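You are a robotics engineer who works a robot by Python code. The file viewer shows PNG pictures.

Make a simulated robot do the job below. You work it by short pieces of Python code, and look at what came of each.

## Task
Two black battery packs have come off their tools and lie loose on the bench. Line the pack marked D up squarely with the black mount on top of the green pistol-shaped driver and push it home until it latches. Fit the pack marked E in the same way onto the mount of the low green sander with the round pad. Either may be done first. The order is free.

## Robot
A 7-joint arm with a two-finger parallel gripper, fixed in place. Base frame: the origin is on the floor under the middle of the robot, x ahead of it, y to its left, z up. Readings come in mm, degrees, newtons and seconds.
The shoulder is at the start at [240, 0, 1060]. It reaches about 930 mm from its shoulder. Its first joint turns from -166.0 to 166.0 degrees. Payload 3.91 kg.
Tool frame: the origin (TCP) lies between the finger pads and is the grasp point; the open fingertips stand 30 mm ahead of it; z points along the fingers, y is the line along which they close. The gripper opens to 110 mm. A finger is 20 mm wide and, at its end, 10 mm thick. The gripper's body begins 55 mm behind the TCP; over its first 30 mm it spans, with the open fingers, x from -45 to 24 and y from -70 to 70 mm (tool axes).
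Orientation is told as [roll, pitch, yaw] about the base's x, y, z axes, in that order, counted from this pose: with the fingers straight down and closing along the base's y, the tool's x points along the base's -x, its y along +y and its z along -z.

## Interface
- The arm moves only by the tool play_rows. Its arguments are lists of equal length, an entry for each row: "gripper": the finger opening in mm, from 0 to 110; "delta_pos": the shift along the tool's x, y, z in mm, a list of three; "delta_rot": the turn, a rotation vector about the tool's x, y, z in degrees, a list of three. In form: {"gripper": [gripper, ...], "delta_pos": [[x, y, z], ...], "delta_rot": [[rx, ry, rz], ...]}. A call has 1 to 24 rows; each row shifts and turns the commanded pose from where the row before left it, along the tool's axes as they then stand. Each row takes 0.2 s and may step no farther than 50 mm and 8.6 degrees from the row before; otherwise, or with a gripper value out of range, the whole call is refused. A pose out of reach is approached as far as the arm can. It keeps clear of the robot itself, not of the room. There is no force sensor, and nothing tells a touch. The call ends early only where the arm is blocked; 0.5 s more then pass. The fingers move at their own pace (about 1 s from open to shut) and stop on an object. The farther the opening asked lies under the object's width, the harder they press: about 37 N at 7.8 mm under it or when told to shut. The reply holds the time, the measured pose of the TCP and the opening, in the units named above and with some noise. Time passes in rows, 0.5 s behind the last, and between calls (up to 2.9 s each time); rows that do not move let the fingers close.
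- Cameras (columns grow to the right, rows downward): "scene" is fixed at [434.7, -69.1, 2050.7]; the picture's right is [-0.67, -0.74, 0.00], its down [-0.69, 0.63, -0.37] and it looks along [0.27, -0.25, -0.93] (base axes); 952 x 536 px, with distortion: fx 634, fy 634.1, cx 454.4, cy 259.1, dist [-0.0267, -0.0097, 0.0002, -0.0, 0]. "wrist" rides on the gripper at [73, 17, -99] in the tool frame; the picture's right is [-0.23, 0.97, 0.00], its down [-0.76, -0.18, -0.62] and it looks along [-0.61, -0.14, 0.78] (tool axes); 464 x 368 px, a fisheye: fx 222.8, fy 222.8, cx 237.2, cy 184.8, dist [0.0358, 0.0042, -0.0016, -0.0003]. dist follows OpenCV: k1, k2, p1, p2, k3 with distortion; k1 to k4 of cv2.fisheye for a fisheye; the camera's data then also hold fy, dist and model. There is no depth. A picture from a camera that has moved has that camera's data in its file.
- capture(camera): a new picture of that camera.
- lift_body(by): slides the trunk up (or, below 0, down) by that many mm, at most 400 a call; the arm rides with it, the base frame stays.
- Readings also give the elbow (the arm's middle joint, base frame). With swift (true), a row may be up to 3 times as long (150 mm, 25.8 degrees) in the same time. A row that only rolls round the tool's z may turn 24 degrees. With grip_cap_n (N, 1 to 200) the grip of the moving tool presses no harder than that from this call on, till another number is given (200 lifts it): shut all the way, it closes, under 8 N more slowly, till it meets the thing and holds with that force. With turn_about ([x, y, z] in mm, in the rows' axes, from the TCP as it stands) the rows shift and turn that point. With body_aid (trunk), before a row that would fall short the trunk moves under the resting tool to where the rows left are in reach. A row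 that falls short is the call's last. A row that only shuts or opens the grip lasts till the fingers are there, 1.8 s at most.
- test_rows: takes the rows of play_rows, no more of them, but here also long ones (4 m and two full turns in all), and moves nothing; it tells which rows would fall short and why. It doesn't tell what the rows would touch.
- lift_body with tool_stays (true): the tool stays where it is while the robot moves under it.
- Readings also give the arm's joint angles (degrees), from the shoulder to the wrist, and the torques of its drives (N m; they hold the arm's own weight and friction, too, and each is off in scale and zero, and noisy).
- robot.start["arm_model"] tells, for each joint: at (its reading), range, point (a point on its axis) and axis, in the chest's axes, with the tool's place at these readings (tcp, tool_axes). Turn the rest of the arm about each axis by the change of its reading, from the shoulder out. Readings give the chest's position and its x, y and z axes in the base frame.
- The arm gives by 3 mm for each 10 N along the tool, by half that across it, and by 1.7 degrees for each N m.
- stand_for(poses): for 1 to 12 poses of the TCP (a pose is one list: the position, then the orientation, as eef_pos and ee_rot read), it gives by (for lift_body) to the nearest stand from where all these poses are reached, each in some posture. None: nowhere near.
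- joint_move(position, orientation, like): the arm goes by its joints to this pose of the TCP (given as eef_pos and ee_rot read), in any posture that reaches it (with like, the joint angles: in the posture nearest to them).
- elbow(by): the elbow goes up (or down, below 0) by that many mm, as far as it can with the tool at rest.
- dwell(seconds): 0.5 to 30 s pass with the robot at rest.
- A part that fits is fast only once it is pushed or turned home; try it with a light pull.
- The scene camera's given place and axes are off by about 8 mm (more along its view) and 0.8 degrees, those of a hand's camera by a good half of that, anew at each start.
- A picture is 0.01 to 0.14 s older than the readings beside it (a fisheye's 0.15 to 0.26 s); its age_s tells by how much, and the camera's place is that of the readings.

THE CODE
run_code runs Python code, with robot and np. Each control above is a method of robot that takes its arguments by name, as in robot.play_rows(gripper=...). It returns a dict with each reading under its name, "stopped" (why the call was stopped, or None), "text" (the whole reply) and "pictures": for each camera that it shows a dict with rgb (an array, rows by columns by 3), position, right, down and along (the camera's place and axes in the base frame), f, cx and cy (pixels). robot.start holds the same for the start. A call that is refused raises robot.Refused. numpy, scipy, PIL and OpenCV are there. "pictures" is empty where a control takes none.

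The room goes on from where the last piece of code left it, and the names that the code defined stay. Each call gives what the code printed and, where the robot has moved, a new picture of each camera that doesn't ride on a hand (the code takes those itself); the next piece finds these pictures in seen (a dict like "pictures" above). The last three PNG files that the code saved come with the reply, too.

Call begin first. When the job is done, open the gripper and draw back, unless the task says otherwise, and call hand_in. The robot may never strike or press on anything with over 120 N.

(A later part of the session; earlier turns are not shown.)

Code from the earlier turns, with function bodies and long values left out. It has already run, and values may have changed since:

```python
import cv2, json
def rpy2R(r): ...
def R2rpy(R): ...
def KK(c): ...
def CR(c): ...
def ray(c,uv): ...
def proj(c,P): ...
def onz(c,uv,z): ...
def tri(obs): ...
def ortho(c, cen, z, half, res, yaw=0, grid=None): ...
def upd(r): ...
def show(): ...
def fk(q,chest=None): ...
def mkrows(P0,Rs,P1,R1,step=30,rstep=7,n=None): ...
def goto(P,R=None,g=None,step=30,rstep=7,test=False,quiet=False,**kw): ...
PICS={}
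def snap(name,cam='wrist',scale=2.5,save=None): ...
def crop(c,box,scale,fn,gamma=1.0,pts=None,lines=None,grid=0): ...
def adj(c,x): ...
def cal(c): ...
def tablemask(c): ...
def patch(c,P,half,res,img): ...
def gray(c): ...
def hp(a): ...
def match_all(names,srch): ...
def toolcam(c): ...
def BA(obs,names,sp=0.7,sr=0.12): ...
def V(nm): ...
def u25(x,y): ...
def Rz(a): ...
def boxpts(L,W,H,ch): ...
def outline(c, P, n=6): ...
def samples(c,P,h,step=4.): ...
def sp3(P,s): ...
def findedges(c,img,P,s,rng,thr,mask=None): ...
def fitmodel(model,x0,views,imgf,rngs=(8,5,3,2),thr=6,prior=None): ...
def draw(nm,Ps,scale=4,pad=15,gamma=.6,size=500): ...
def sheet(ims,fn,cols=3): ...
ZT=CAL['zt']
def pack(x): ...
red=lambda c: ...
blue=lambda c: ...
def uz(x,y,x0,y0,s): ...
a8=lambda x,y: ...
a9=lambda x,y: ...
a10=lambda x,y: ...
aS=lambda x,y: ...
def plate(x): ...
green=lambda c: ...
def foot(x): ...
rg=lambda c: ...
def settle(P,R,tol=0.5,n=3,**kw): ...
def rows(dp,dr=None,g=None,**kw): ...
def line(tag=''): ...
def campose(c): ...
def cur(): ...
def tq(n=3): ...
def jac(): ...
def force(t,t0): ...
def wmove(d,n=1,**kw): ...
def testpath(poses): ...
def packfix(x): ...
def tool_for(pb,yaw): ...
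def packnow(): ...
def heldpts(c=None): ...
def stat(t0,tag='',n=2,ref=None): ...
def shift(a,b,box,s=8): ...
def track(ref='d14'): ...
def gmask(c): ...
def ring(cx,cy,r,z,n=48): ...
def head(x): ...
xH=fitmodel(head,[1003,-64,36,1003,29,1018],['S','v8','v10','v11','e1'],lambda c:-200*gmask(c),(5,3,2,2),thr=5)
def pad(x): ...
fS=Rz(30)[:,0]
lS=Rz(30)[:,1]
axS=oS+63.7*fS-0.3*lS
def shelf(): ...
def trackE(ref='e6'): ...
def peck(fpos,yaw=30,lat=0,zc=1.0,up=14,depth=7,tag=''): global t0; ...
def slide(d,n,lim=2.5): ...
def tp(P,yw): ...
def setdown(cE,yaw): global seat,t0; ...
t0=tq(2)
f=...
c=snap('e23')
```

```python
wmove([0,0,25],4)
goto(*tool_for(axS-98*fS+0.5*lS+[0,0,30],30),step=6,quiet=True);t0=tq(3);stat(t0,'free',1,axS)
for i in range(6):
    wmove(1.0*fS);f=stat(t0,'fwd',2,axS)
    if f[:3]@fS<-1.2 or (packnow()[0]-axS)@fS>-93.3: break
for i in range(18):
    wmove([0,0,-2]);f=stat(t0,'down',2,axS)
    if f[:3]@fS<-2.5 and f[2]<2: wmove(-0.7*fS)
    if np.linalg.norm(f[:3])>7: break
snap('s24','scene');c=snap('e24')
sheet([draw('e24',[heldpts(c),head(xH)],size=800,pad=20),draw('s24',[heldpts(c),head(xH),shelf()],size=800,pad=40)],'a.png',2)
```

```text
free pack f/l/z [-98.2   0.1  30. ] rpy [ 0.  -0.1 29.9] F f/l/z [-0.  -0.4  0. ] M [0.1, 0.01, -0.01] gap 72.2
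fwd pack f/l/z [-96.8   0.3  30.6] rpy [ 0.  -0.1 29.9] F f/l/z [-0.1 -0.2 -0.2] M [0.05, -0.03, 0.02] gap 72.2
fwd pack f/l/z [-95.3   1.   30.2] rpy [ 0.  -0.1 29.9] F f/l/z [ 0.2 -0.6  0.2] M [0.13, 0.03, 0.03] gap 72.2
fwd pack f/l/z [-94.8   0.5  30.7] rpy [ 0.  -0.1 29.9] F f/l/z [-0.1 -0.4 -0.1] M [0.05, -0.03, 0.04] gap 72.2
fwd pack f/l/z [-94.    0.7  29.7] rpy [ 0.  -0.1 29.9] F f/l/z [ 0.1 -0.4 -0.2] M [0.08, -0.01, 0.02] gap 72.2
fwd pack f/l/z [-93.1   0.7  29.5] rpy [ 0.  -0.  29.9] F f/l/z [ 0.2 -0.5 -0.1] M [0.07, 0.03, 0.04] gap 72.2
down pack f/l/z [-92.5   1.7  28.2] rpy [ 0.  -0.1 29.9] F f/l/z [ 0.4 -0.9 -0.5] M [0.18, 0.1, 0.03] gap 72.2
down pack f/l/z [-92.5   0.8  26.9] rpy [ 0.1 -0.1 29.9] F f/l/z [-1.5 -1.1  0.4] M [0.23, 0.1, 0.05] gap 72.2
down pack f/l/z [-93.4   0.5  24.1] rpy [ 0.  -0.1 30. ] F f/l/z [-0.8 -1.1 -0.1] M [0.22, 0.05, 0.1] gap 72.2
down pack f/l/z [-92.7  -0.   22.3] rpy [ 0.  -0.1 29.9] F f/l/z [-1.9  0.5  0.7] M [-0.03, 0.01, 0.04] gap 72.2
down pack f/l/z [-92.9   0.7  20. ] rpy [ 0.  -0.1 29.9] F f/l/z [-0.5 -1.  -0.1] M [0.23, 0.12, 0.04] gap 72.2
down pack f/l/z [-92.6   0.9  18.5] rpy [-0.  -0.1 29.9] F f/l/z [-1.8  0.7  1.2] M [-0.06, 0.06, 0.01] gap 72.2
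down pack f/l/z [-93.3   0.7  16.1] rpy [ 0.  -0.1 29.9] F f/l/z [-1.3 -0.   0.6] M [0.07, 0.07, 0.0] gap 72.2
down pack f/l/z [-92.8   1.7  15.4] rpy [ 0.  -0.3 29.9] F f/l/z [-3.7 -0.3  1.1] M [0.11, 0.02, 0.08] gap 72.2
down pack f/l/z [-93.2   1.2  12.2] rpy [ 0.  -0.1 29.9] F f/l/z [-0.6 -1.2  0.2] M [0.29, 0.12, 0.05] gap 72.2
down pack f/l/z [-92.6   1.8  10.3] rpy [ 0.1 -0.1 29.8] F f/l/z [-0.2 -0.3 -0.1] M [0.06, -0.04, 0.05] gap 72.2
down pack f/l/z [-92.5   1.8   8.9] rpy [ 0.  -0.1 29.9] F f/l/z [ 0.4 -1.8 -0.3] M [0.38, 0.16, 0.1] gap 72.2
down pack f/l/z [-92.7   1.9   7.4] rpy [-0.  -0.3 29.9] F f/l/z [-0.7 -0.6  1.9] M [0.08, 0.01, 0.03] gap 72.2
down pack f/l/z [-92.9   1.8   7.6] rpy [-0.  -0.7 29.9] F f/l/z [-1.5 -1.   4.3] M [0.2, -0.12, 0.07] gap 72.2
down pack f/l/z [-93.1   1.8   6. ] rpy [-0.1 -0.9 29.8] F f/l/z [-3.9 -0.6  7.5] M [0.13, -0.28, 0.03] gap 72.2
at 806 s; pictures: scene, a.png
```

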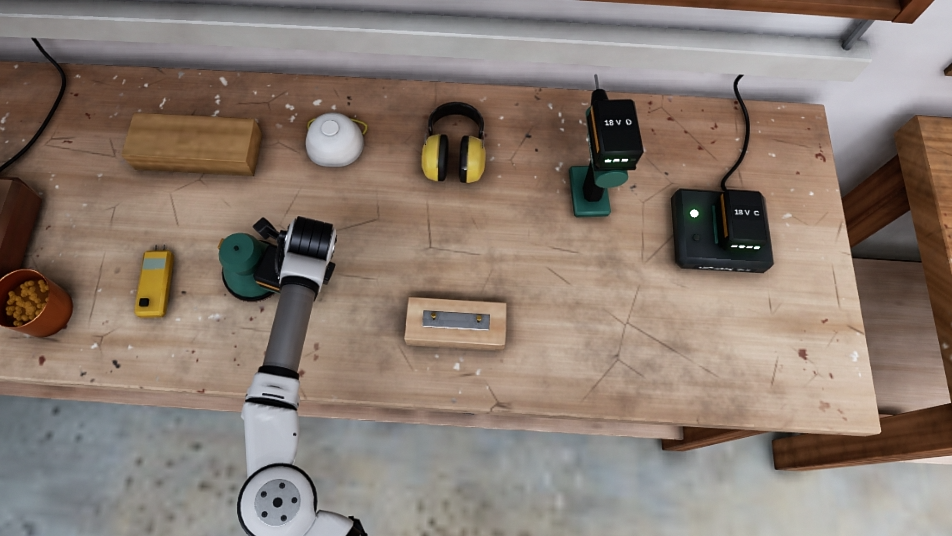

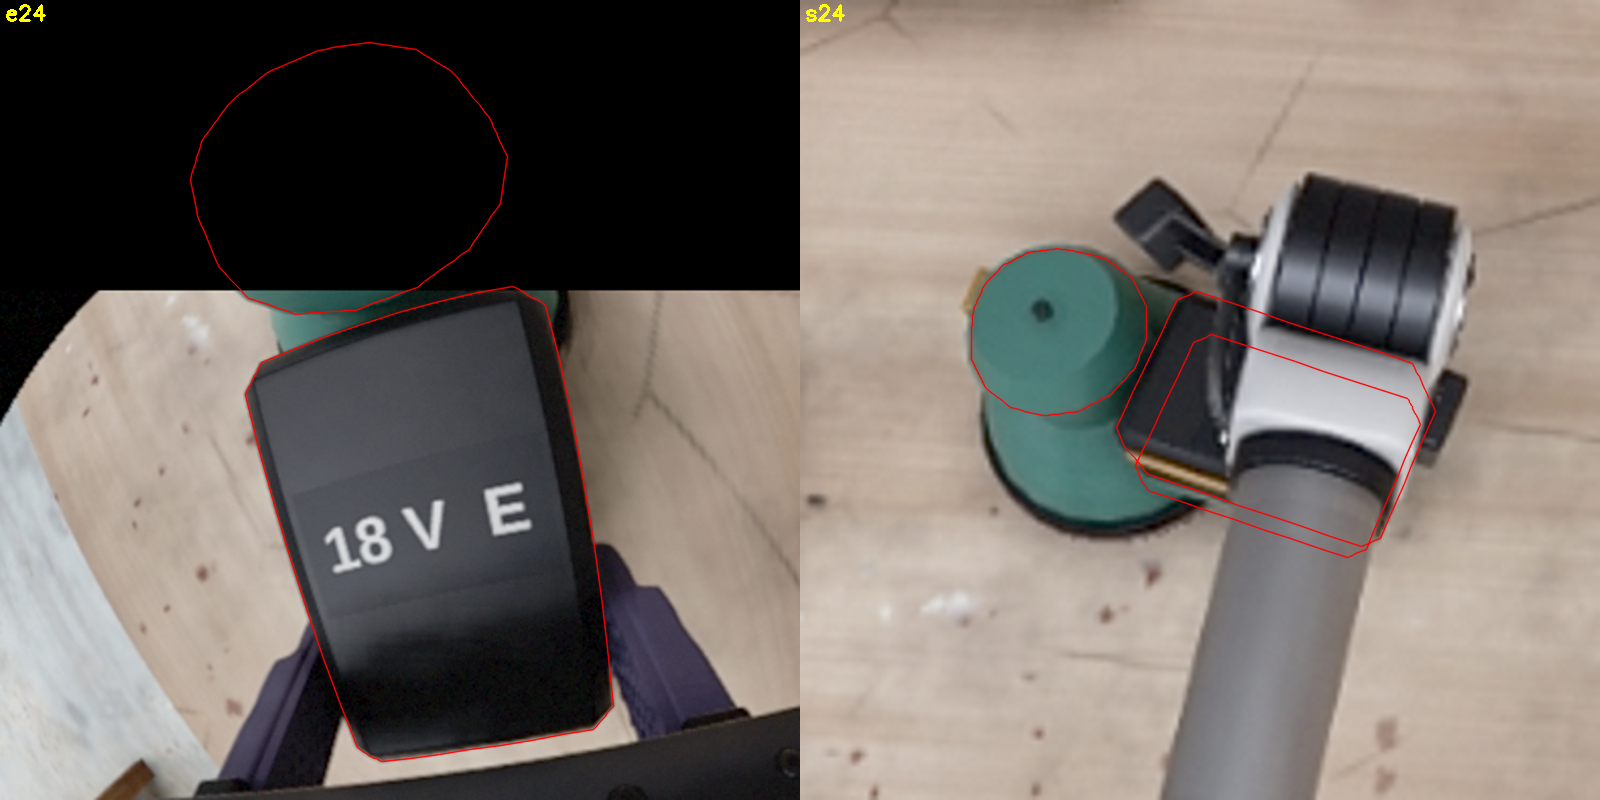

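```python
wmove(np.array([0,0,1.5])-1.5*fS-1.0*lS);stat(t0,'slope',2,axS)
for i in range(4):
    wmove(np.array([0,0,-1.2])-1.6*fS);f=stat(t0,'slope',2,axS)
wmove([0,0,8],4);f=stat(t0,'pull',2,axS)
if f[2]>-2.5:
    wmove(-25*fS+[0,0,3],5)
    for fp in (-131,-134,-137,-140,-143,-147):
        if peck(fp,30,lat=0.5,zc=1,depth=3): print('CAUGHT');break
```

```text
slope pack f/l/z [-94.4   0.    5.5] rpy [ 0.  -0.4 29.8] F f/l/z [-1.5 -0.8  3.4] M [0.18, -0.14, 0.07] gap 72.2
slope pack f/l/z [-96.1   0.8   4.3] rpy [ 0.  -0.3 29.9] F f/l/z [-0.9 -0.4  2.1] M [0.06, -0.08, 0.02] gap 72.2
slope pack f/l/z [-97.3   0.7   3. ] rpy [ 0.1 -0.2 29.9] F f/l/z [-0.5 -0.5  1.8] M [0.12, -0.03, 0.04] gap 72.2
slope pack f/l/z [-97.8   1.1   2.3] rpy [-0.  -0.1 29.8] F f/l/z [ 0.4 -0.6 -0.3] M [0.11, 0.04, 0.05] gap 72.2
slope pack f/l/z [-100.     0.8    1. ] rpy [-0.1 -0.1 29.8] F f/l/z [ 0.9 -0.9  2.3] M [0.13, 0.03, 0.06] gap 72.2
pull pack f/l/z [-99.8   0.6   8. ] rpy [-0.1 -0.1 29.8] F f/l/z [ 0.4 -0.3  0.2] M [0.05, 0.06, 0.02] gap 72.2
-131 near pack f/l/z [-130.1    1.6    3.2] rpy [ 0.1  0.2 30.4] F f/l/z [ 0.2  0.1 -0.1] M [-0.06, 0.03, -0.03] gap 72.2
-131 push pack f/l/z [-132.7    0.4   -0.1] rpy [-0.1 -0.5 30.4] F f/l/z [1.  0.3 7. ] M [0.0, -0.26, 0.02] gap 72.2
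-131 pull pack f/l/z [-131.2    1.1    4.1] rpy [ 0.  -0.  30.4] F f/l/z [ 0.2 -0.2 -0.2] M [0.01, 0.06, 0.02] gap 72.2
-134 near pack f/l/z [-133.9   -0.2    2.6] rpy [-0.1  0.2 29.9] F f/l/z [ 0.1 -0.1 -0.1] M [0.01, 0.02, 0.02] gap 72.2
-134 push pack f/l/z [-134.     0.3    0.7] rpy [-0.  -0.4 29.9] F f/l/z [ 3.2 -1.   6.6] M [0.24, 0.05, -0.0] gap 72.2
-134 pull pack f/l/z [-133.7    0.5    4.9] rpy [-0.   0.2 29.8] F f/l/z [ 0.3 -0.2  0.1] M [0.04, 0.07, 0.01] gap 72.2
-137 near pack f/l/z [-136.3   -1.     2.5] rpy [-0.   0.2 29.8] F f/l/z [ 0.6 -0.2 -0.2] M [0.02, 0.12, -0.0] gap 72.2
-137 push pack f/l/z [-136.8    0.2    0.5] rpy [ 0.  -0.5 30.3] F f/l/z [ 1.  -1.2  6.7] M [0.16, -0.1, 0.04] gap 72.2
-137 pull pack f/l/z [-136.9    0.4    5.2] rpy [ 0.  -0.1 30.3] F f/l/z [ 0.2  0.3 -0.5] M [-0.13, 0.03, 0.01] gap 72.2
-140 near pack f/l/z [-140.1   -1.8    2.3] rpy [ 0.1  0.2 29.7] F f/l/z [ 0.6 -0.4 -0.4] M [0.03, 0.1, 0.01] gap 72.2
-140 push pack f/l/z [-139.8   -1.1    0.7] rpy [ 0.1 -0.3 29.8] F f/l/z [ 1.7 -0.1  6. ] M [0.07, -0.24, 0.09] gap 72.2
-140 pull pack f/l/z [-139.7   -1.5    4.8] rpy [ 0.   0.2 29.8] F f/l/z [ 0.1 -0.1 -0.1] M [0.01, 0.06, 0.01] gap 72.2
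-143 near pack f/l/z [-143.1    0.1    2.6] rpy [ 0.   0.2 29.8] F f/l/z [ 0.2 -0.2 -0.5] M [-0.02, 0.01, 0.03] gap 72.2
-143 push pack f/l/z [-142.8    0.5    1. ] rpy [ 0.  -0.6 30. ] F f/l/z [ 0.1 -0.1  7.5] M [0.05, -0.1, 0.08] gap 72.2
-143 pull pack f/l/z [-141.5    0.     3.9] rpy [-0.1 -0.1 29.9] F f/l/z [ 0.2 -0.2 -0.3] M [0.02, 0.09, 0.03] gap 72.2
-147 near pack f/l/z [-147.3    0.4    4. ] rpy [-0.1 -0.1 29.9] F f/l/z [-0.  -0.2 -0.7] M [-0.01, -0.04, 0.01] gap 72.2
-147 push pack f/l/z [-148.     1.8    0.8] rpy [ 0.  -0.5 30. ] F f/l/z [ 0.3 -0.6  6.1] M [0.14, -0.11, 0.0] gap 72.2
-147 pull pack f/l/z [-147.6    0.3    5.5] rpy [-0.  -0.1 29.9] F f/l/z [-0.1  0.   0.1] M [0.0, -0.02, -0.01] gap 72.2
at 866 s; pictures: scene
```

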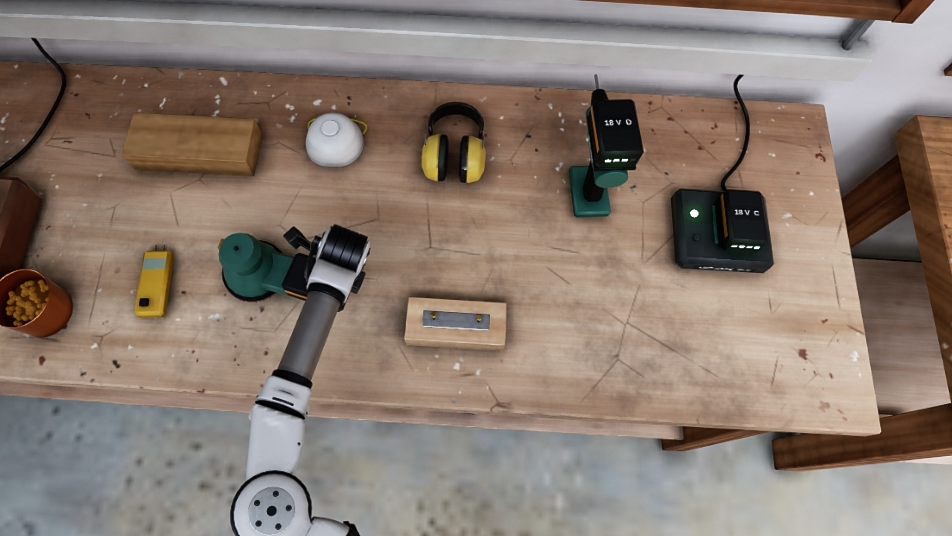

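```python
goto(*tool_for(axS-150*fS+[0,0,90],30),step=12)
for yw,P in [(30,[810,-165,1035]),(335,[765,-160,1035]),(280,[770,-155,1035]),(225,[777,-145,1035])]:
    r=goto(*tool_for(P,yw),step=20,rstep=6,quiet=True)
pE=setdown(np.array([777,-145,ZT]),225)
for yw in (105,165,225): goto([775,-148,1055],[0,15,yw],rstep=7.5,quiet=True)
fE=Rz(45)[:,0];gE=np.r_[pE[:2],ZT]-10*fE+[0,0,41.5];oE=[0,15,225]
goto(gE+[0,0,60],oE,step=15)
upd(robot.dwell(seconds=0.5));snap('e25',save='b.png')
xe=fitmodel(packfix,[pE[0],pE[1],45,0.8],['e25'],red,(5,3,2),thr=4)
sheet([draw('e25',[packfix(xe)],size=700)],'a.png',1)
```

```text
at [ 850.1 -151.6 1076. ] [-0.2, 14.8, -149.6] err [-0.   1.4  1.1] 0.5 q [-22.2, 108.2, 94.1, 77.8, 86.2, 89.0, -85.6] elb [570.8, 97.7, 1262.3] gap 72.2
at [ 798.  -123.1  950.9] [-0.2, 14.8, 45.1] err [ 0.4  1.  -1. ] 0.14 q [-31.1, 85.2, 85.9, 78.9, 80.7, 92.1, 86.8] elb [567.2, 155.4, 1134.2] gap 72.2
at [ 797.4 -124.6  942.7] [-0.2, 15.0, 45.1] err [-0.1 -0.5 -0.8] 0.18 q [-31.2, 84.5, 86.4, 79.0, 81.1, 91.4, 87.0] elb [565.2, 156.8, 1129.2] gap 72.2
0 pack f/l/z [-0.4  0.2  2.3] rpy [   0.    -0.2 -134.9] F f/l/z [ 0.  -0.1  0.4] M [0.08, -0.04, -0.0] gap 72.2
1 pack f/l/z [-0.8 -0.5  1.2] rpy [  -0.    -0.1 -134.9] F f/l/z [-0.1  0.2  2.3] M [0.03, -0.16, 0.0] gap 72.2
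2 pack f/l/z [-0.7 -0.4  0.7] rpy [  -0.    -0.2 -134.9] F f/l/z [-0.1  0.2  5.1] M [0.05, 0.14, -0.08] gap 72.2
at [ 797.5 -124.1 1054.2] [-0.1, 15.1, 45.1] err [ 0.6  0.4 -0.3] 0.01 q [-30.0, 93.0, 79.9, 76.8, 74.1, 99.4, 85.1] elb [570.2, 151.2, 1183.7] gap 109.6
at [ 770.  -152.4 1000. ] [0.0, 15.2, -135.2] err [ 0.5  0.4 -0. ] 0.27 q [-27.0, 106.3, 98.4, 97.1, 88.7, 85.9, -114.1] elb [565.0, 125.1, 1252.6] gap 109.6
[777.2, -145.0, 45.2, 1.2] med 0.02 [139]
at 898 s; pictures: scene, b.png, a.png
```

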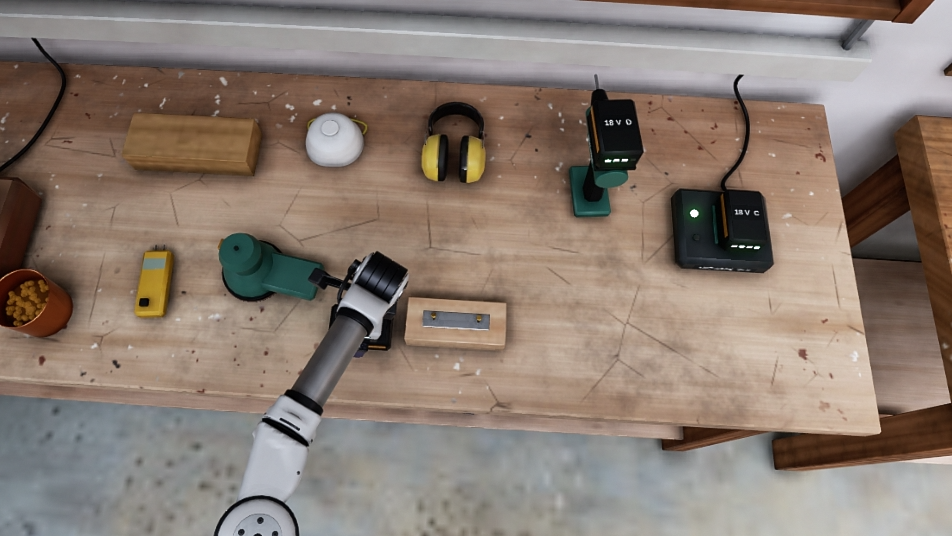

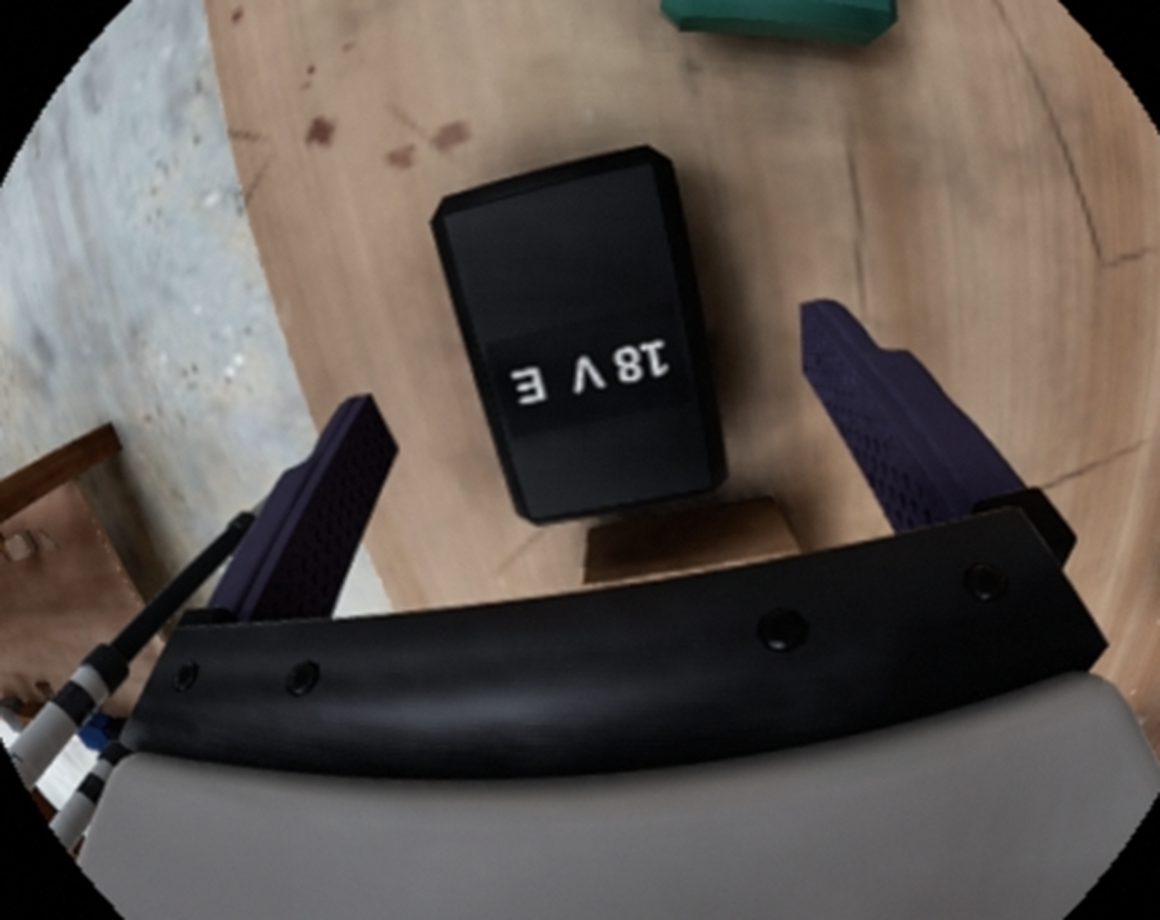

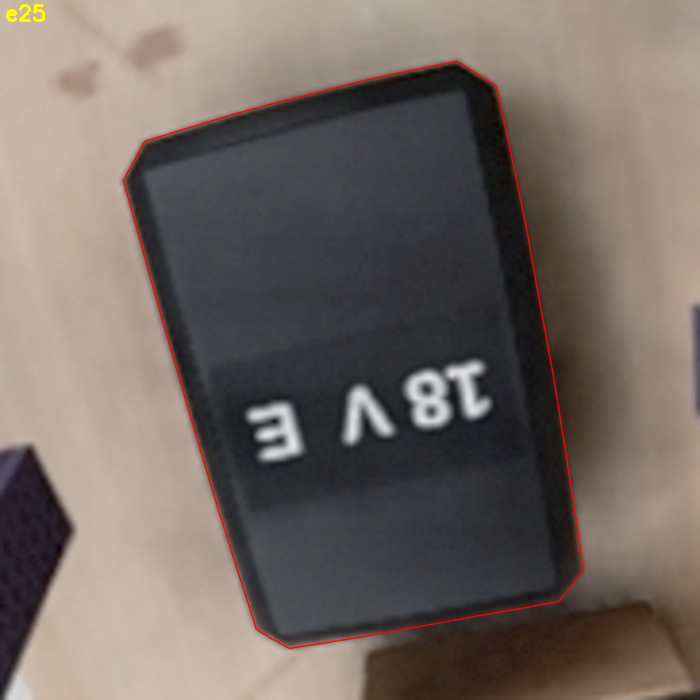

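```python
goto([800,-150,1060],[0,15,215],step=20)
goto([900,-115,1050],[0,15,210],step=20);upd(robot.dwell(seconds=0.5));snap('m1')
goto([800,-170,1080],[0,15,210],step=20);upd(robot.dwell(seconds=0.5));snap('m2')
goto([700,-250,1080],[0,15,215],step=25);upd(robot.dwell(seconds=0.5));snap('m3','scene')
def orth(n,cen,yaw,half=90,res=.25,z=943.5):
    o=ortho(V(n),cen,z,half,res,yaw=yaw);o=(255*(o/255.)**.6).astype(np.uint8);m=o.shape[0]//2
    cv2.line(o,(m,0),(m,2*m),(255,0,0),1)
    for k in range(-half+10,half,10):
        v=int(m-k/res);cv2.line(o,(m-8,v),(m+8,v),(255,255,0),1);cv2.putText(o,str(k),(m+12,v+4),0,.4,(255,255,0));cv2.line(o,(v,m-8),(v,m+8),(255,255,0),1)
    cv2.putText(o,n,(5,20),0,.7,(255,255,0),2);return o
sheet([orth(n,(950,-94.7),30) for n in ['S','m1','m2','m3']],'a.png',2)
sheet([crop(PICS[n],(210,220,345,320),4,None,0.7) for n in ['s5','s6','s8','s12','s15','s21','s23','s24','m3']],'b.png',3)
```

```text
at [ 799.9 -150.  1060.9] [0.0, 15.0, -145.1] err [-0.1 -0.   0.9] 0.06 q [-26.8, 109.3, 94.0, 90.3, 85.5, 88.1, -97.9] elb [557.5, 122.9, 1272.0] gap 109.6
at [ 899.  -115.5 1049.8] [-0.1, 14.9, -150.2] err [-1.  -0.5 -0.2] 0.19 q [-20.9, 104.8, 97.2, 67.6, 88.1, 85.6, -76.2] elb [576.5, 90.7, 1246.9] gap 109.6
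at [ 801.8 -168.7 1078.8] [-0.2, 15.0, -150.1] err [ 1.8  1.3 -1.2] 0.17 q [-24.7, 110.4, 93.0, 88.2, 84.4, 88.6, -92.9] elb [561.6, 108.1, 1278.9] gap 109.6
at [ 698.4 -251.3 1080.8] [0.2, 15.3, -145.1] err [-1.6 -1.3  0.8] 0.45 q [-18.1, 110.2, 88.5, 100.3, 83.7, 94.5, -116.7] elb [572.4, 72.0, 1280.1] gap 109.6
at 905 s; pictures: scene, a.png, b.png
```

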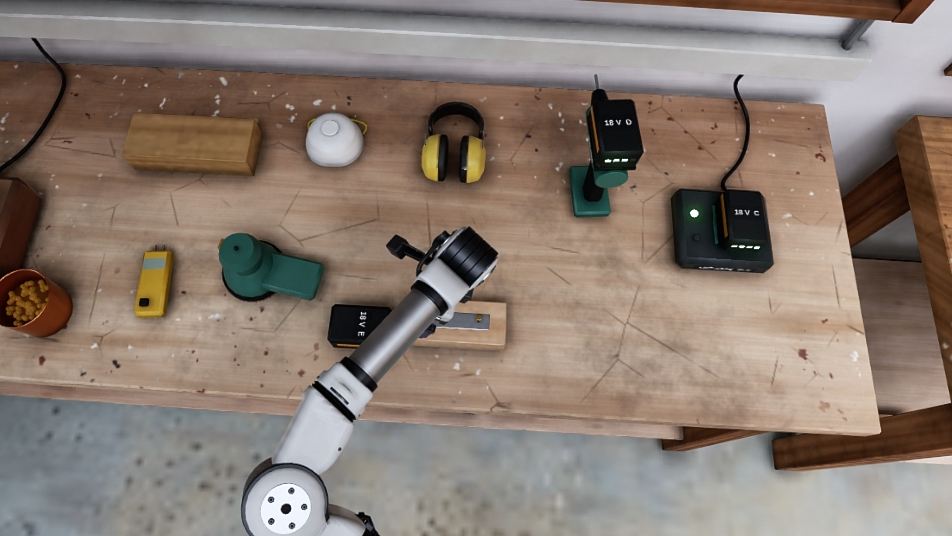

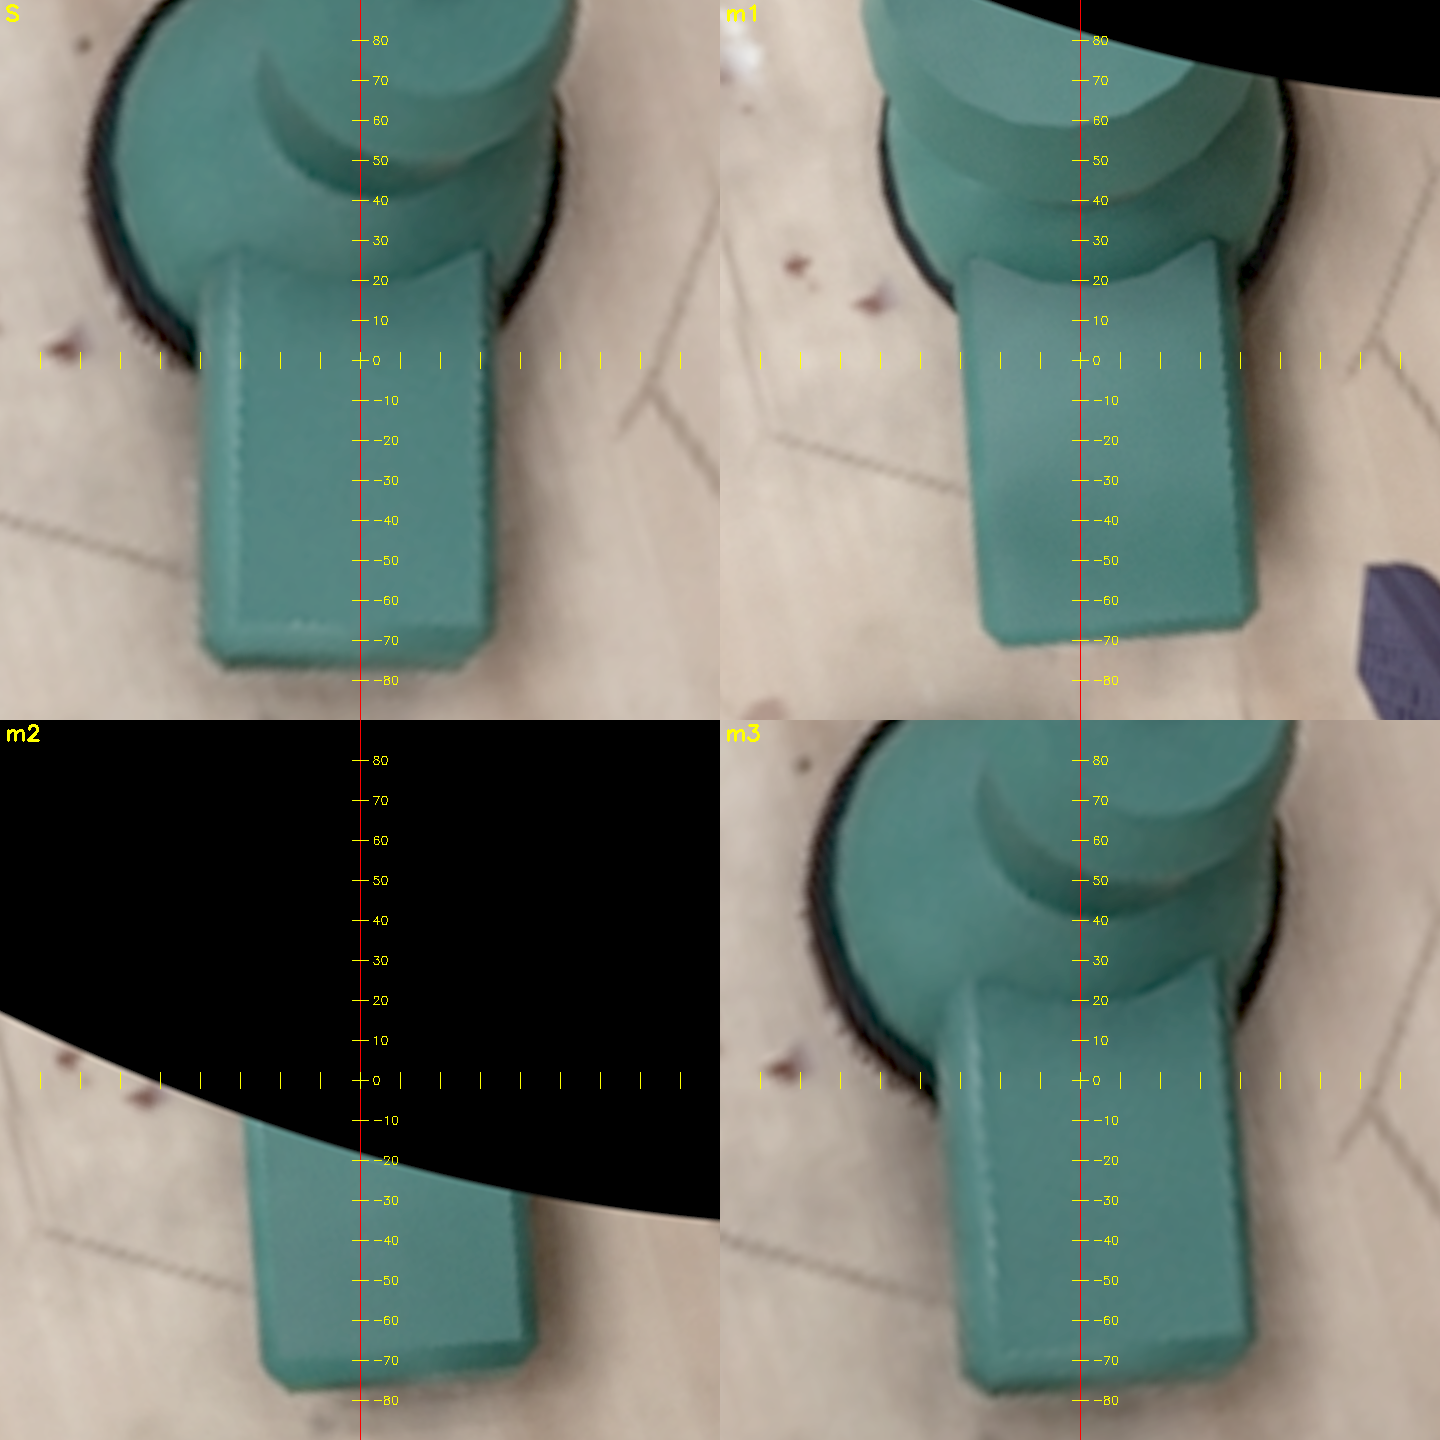

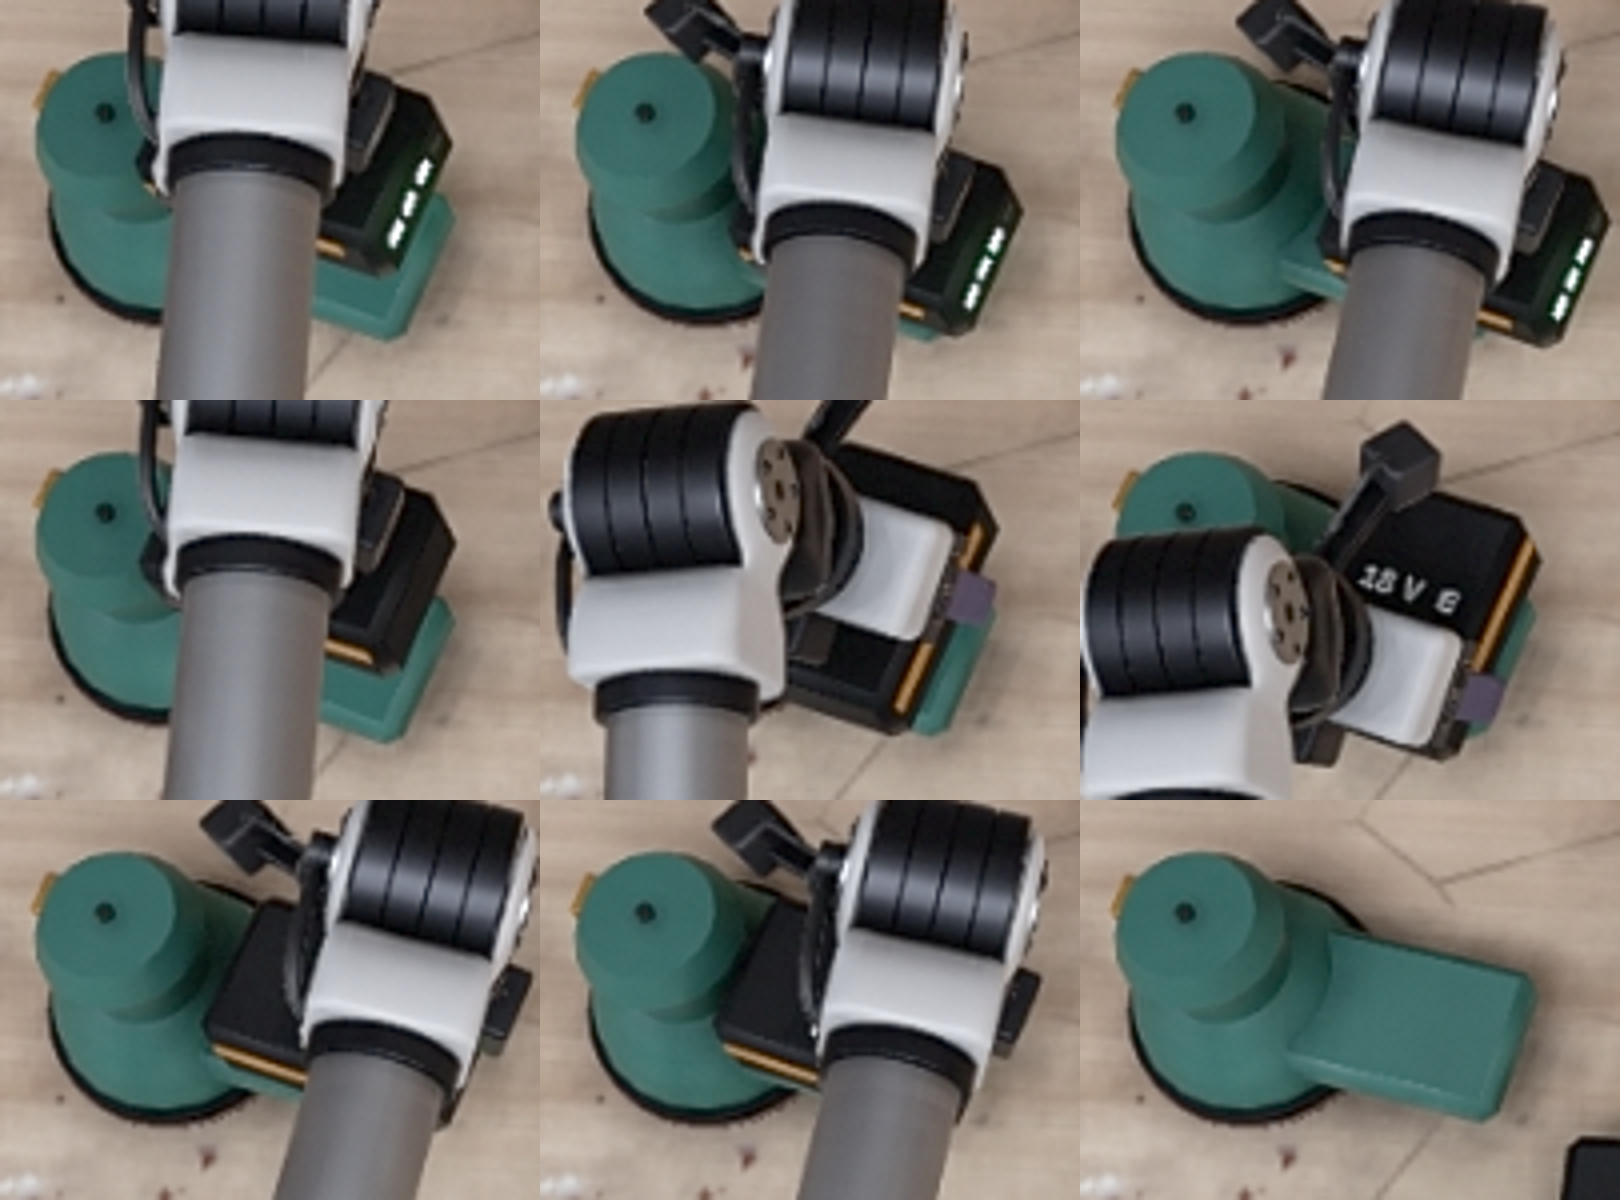

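```python
gimg=lambda c:-200*gmask(c)
def shelfm(x): # ax,ay,yaw,rear,W,H,ch,ztop
    L=x[3]-30;return boxpts(L,x[4],x[5],x[6])@Rz(x[2]).T+np.array([x[0],x[1],x[7]-x[5]/2])-(30+L/2)*Rz(x[2])[:,0]
x0=np.array([1005.3,-63.1,30,136,73,24,6,943.5])
xa=fitmodel(shelfm,x0,['S','v7','v8','v9','v10','v11','e1'],gimg,(3,2,2),thr=8,prior=np.array([.05,.05,5,5,5,5,3,3]))
x0=xa.copy();x0[2]=34.3
xb=fitmodel(shelfm,x0,['m1','m2','m3','e25'],gimg,(4,3,2),thr=8,prior=np.array([.5,.5,5,.02,.02,.02,.02,.02]))
sheet([draw(n,[shelfm(xa)]) for n in ['v8','v9','e22']]+[draw(n,[shelfm(xb)]) for n in ['m1','m2','m3']],'a.png')
```

```text
[1005.3, -63.1, 29.6, 134.3, 70.8, 25.7, 6.3, 943.3] med 0.25 [41, 34, 57, 64, 69, 45, 52]
[1005.0, -63.2, 34.4, 134.3, 70.8, 25.7, 6.3, 943.3] med 0.25 [84, 45, 41, 33]
at 905 s; pictures: a.png
```

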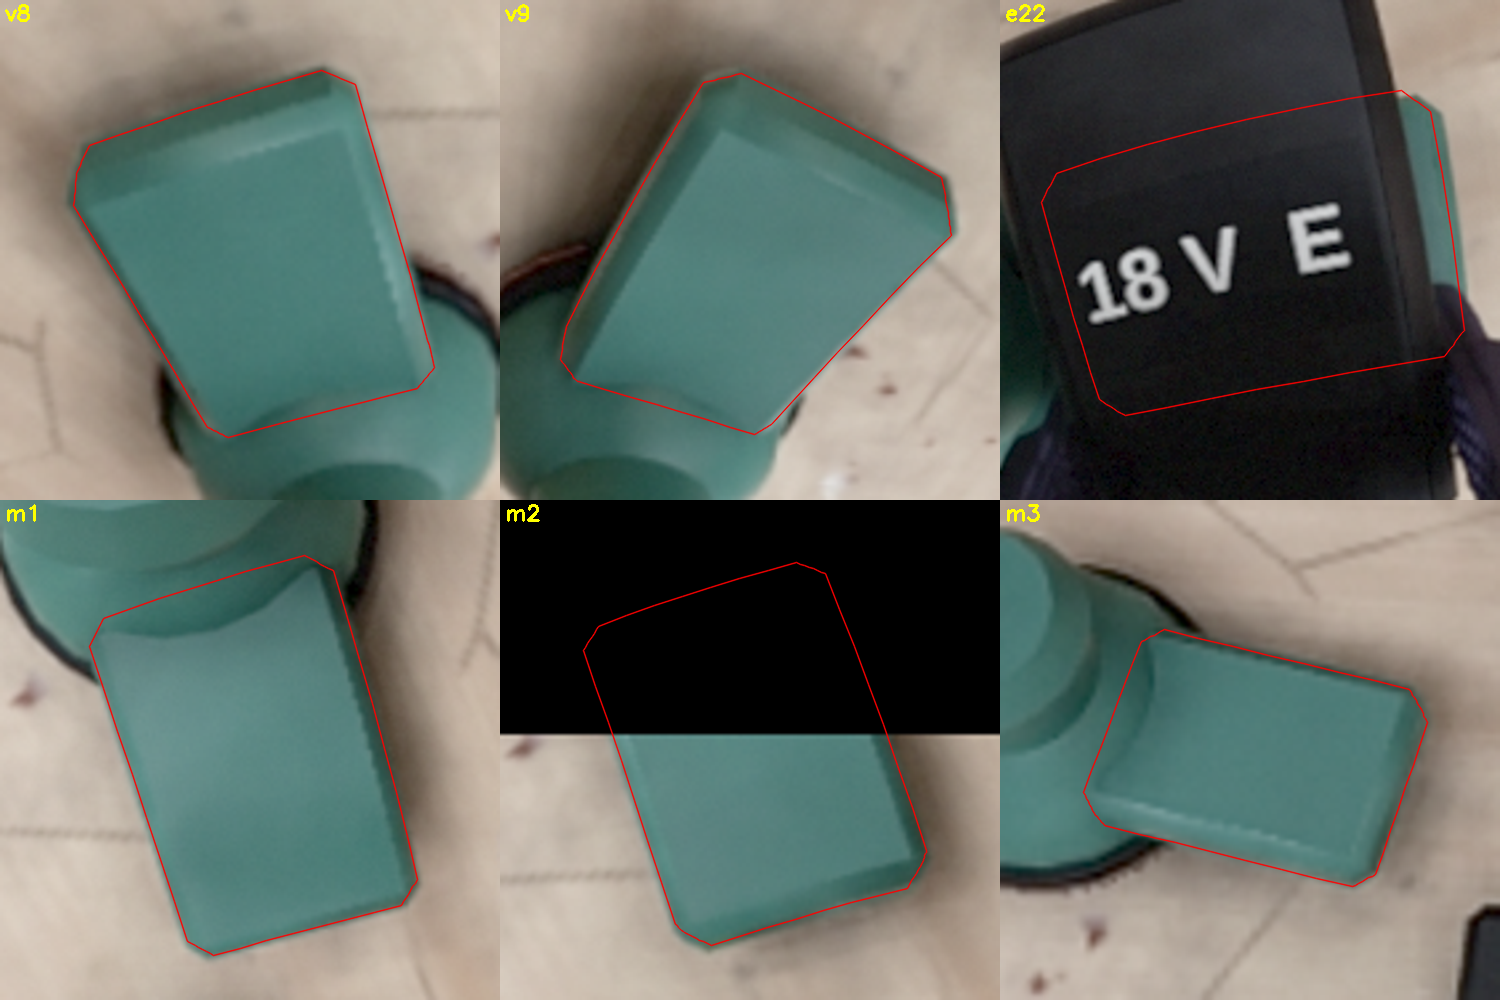

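```python
YS=34.5;fS=Rz(YS)[:,0];lS=Rz(YS)[:,1];fw=fS;lf=lS;axS=np.array([1005.2,-63.1,943.5])
def shelf(): return shelfm([axS[0],axS[1],YS,135,72,26,6.3,943.3])
gE=np.array([777,-145.2,ZT])-28*fE+[0,0,41.5]
goto(gE+[0,0,110],oE,step=20)
goto(gE+[0,0,15],oE,step=12);t0=tq(2)
goto(gE+[0,0,0.5],oE,step=5);print(force(tq(2),t0))
rows([[0,0,0]],g=0);upd(robot.dwell(seconds=0.5));line('closed')
snap('e26');pg,Rg=cur();pc=campose(PICS['e26'])[0];print(pg,pc,R2rpy(Rg))
xe=fitmodel(packfix,[777,-145.2,45,0.8],['e26'],red,(6,4,3,2),thr=4)
HP=Rg.T@(np.array([xe[0],xe[1],ZT+0.7])-pc);HR=Rg.T@Rz(45);print(HP)
goto(pg+[0,0,135],oE,step=15)
goto(*tool_for([830,-160,1035],-5),step=20,rstep=6)
goto(*tool_for(axS-112*fS+[0,0,90],YS-90),step=15,rstep=6)
goto(*tool_for(axS-100*fS+[0,0,45],YS-90),step=8)
upd(robot.dwell(seconds=0.5));c=snap('e27');snap('s27','scene')
sheet([draw('e27',[heldpts(c),head(xH),shelf()],size=800,pad=20),draw('s27',[heldpts(c),head(xH),shelf()],size=800,pad=40)],'a.png',2)
```

```text
at [ 755.2 -163.6 1050.5] [-0.3, 14.4, -134.6] err [-2.   1.4  0.5] 0.72 q [-26.9, 107.6, 91.9, 97.1, 85.8, 92.4, -114.7] elb [561.1, 122.7, 1260.1] gap 109.6
at [ 759.4 -165.1  953.1] [0.2, 15.1, -135.1] err [ 2.2 -0.1 -1.9] 0.26 q [-25.7, 100.2, 99.5, 98.6, 94.8, 85.9, -117.9] elb [576.3, 119.7, 1213.5] gap 109.6
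at [ 757.9 -163.9  940.7] [0.2, 15.1, -135.1] err [0.7 1.1 0.1] 0.3 q [-25.7, 99.4, 100.6, 99.1, 95.9, 85.0, -118.6] elb [575.1, 123.3, 1207.1] gap 109.6
[ 0.6  0.1 -0.1  0.   0.1 -0. ]
closed 913.6 [758.9, -163.4, 941.3] [0.2, 15.1, -134.6] [-25.7, 99.4, 100.6, 99.1, 95.8, 85.1, -119.0] [ 756.9 -163.9  939.5] [0.26, 17.03, -9.49, -0.14, 0.14, 0.1, 0.23] 72.0
[ 757.6 -163.8  940.8] [ 758.3 -164.9  940.7] [   0.2   15.1 -134.6]
[777.0, -145.6, 45.2, 1.0] med 0.03 [156]
[15.2 -0.4 47. ]
at [ 757.  -164.4 1075.2] [0.0, 15.4, -135.3] err [-0.5 -0.6 -0.6] 0.46 q [-26.8, 109.4, 90.0, 96.1, 84.8, 94.1, -113.5] elb [558.8, 123.5, 1274.6] gap 72.0
at [ 803.7 -158.4 1077.6] [0.4, 14.9, 175.6] err [ 0.5 -0.3  1.2] 0.33 q [-31.2, 104.5, 86.0, 92.8, 87.7, 84.8, -58.2] elb [556.0, 152.8, 1245.5] gap 72.0
at [ 897.8 -105.4 1075.1] [0.1, 14.8, 124.7] err [ 0.5 -0.8  0.1] 0.34 q [-27.7, 97.8, 82.5, 66.1, 81.8, 85.7, 15.7] elb [573.8, 135.6, 1206.9] gap 72.0
at [ 905.5  -97.5 1029.7] [0.1, 15.2, 124.8] err [-1.7  0.3 -0.3] 0.2 q [-28.4, 94.2, 84.5, 66.1, 83.7, 82.1, 17.3] elb [572.4, 141.0, 1185.4] gap 72.0
at 923 s; pictures: scene, a.png
```

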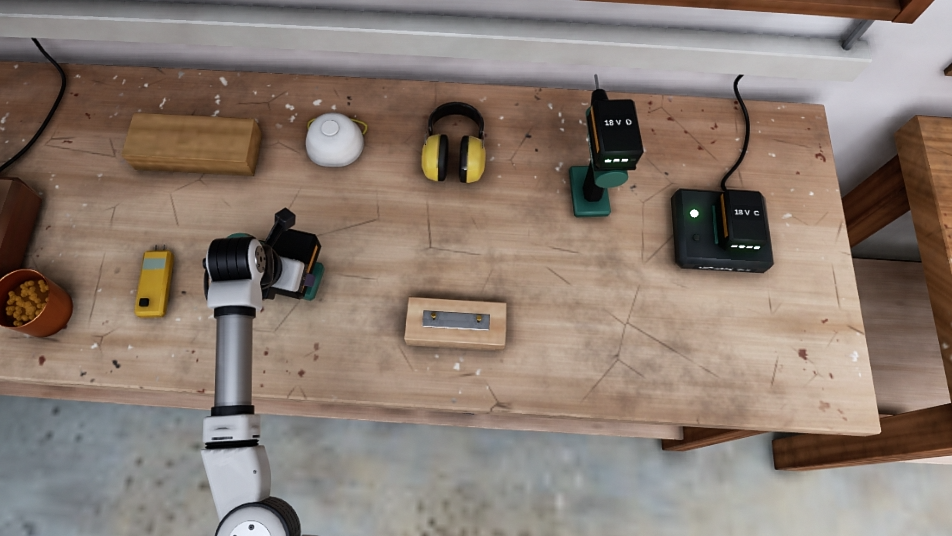

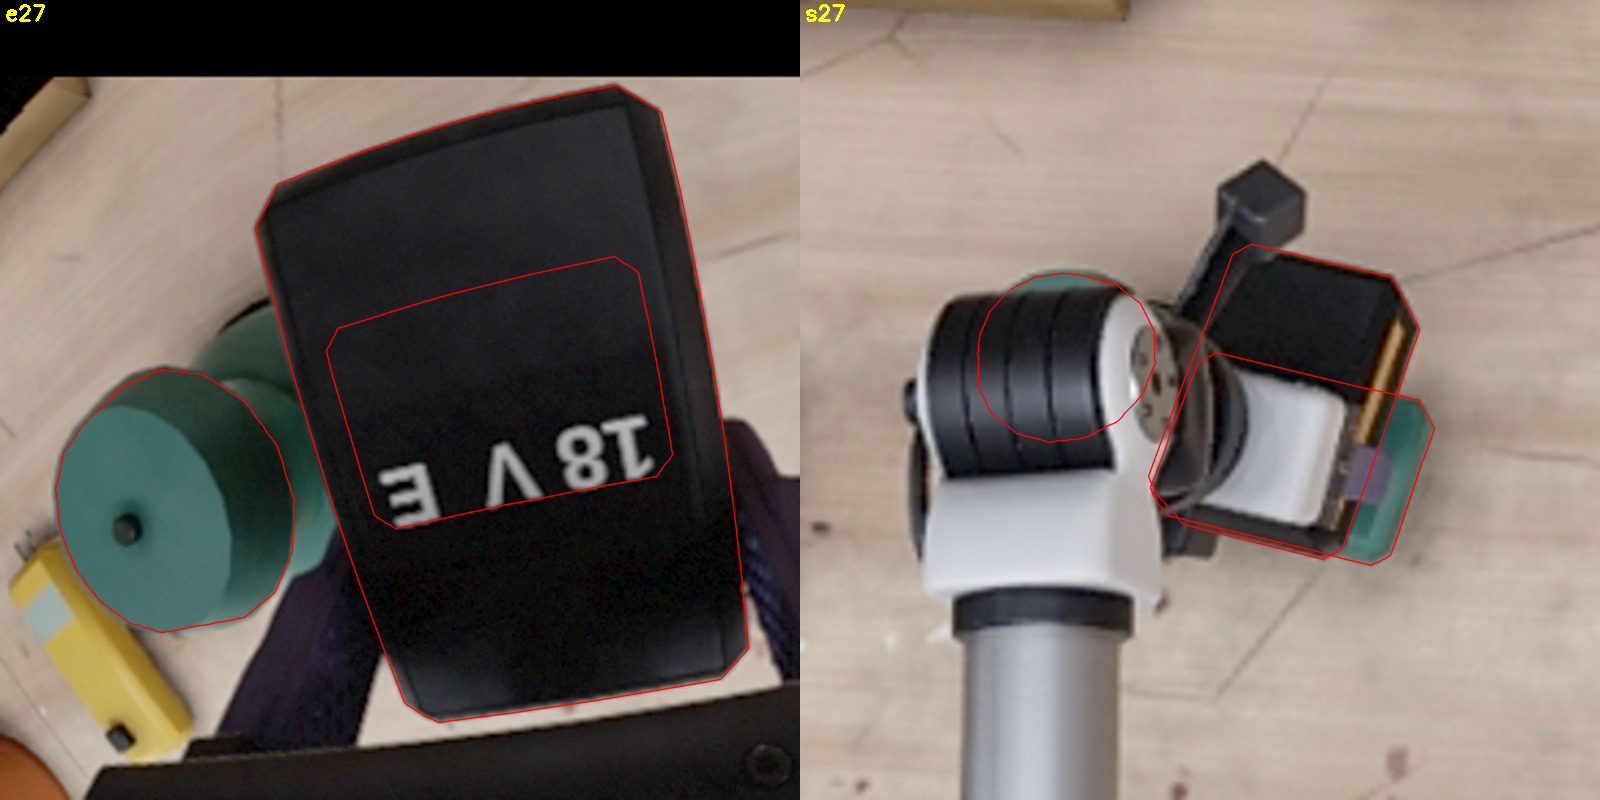

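```python
t0=tq(2);ok=True
for z,fp in ((30,-96),(18,-90),(14,-87)):
    goto(*tool_for(axS+fp*fS+[0,0,z],YS-90),step=4,quiet=True);f=stat(t0,str(z),2,axS)
    if np.linalg.norm(f[:3])>3: ok=False;break
if ok:
    for fp in (-87,-83.5):
        if peck(fp,YS-90,zc=2,depth=6,up=12): print('CAUGHT');break
c=snap('e28');snap('s28','scene')
sheet([draw('e28',[heldpts(c),head(xH),shelf()],size=800,pad=20),draw('s28',[heldpts(c),head(xH),shelf()],size=800,pad=40)],'a.png',2)
```

```text
30 pack f/l/z [-94.7  -0.7  31.4] rpy [  0.2  -0.2 -55.5] F f/l/z [ 0.2 -0.1 -0.4] M [-0.01, 0.02, 0.0] gap 72.0
18 pack f/l/z [-90.6   1.1  17.4] rpy [ -0.    0.1 -55.5] F f/l/z [ 0.1  0.  -0.6] M [-0.06, 0.03, 0.0] gap 72.0
14 pack f/l/z [-87.2  -0.3  13.6] rpy [  0.    0.1 -55.6] F f/l/z [ 0.3 -0.4 -0.3] M [0.02, 0.02, 0.0] gap 72.0
-87 near pack f/l/z [-86.3  -0.6   3.9] rpy [  0.    0.1 -55.6] F f/l/z [ 0.3 -0.3 -0.4] M [0.0, 0.03, 0.0] gap 72.0
-87 push pack f/l/z [-87.1  -0.5   0.6] rpy [  0.   -0.1 -55.6] F f/l/z [ 1.3 -0.2  9.3] M [0.03, 0.08, -0.01] gap 72.0
-87 pull pack f/l/z [-86.8  -0.    6.4] rpy [ -0.    0.1 -55.5] F f/l/z [ 0.7 -0.5  0.3] M [0.12, 0.13, -0.05] gap 72.0
-83.5 near pack f/l/z [-84.2  -0.6   3.9] rpy [ -0.3   0.1 -55.1] F f/l/z [ 5.2 -2.5 -0.2] M [-0.03, -0.19, -0.01] gap 72.0
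-83.5 push pack f/l/z [-83.7  -0.3  -0. ] rpy [ -0.1  -0.1 -55. ] F f/l/z [ 5.5 -2.6  7.3] M [0.05, -0.03, -0.12] gap 72.0
-83.5 pull pack f/l/z [-84.7  -0.7   5.1] rpy [ -0.6   0.2 -55. ] F f/l/z [ 3.  -1.2 -1.9] M [-0.1, -0.02, 0.01] gap 72.0
at 946 s; pictures: scene, a.png
```

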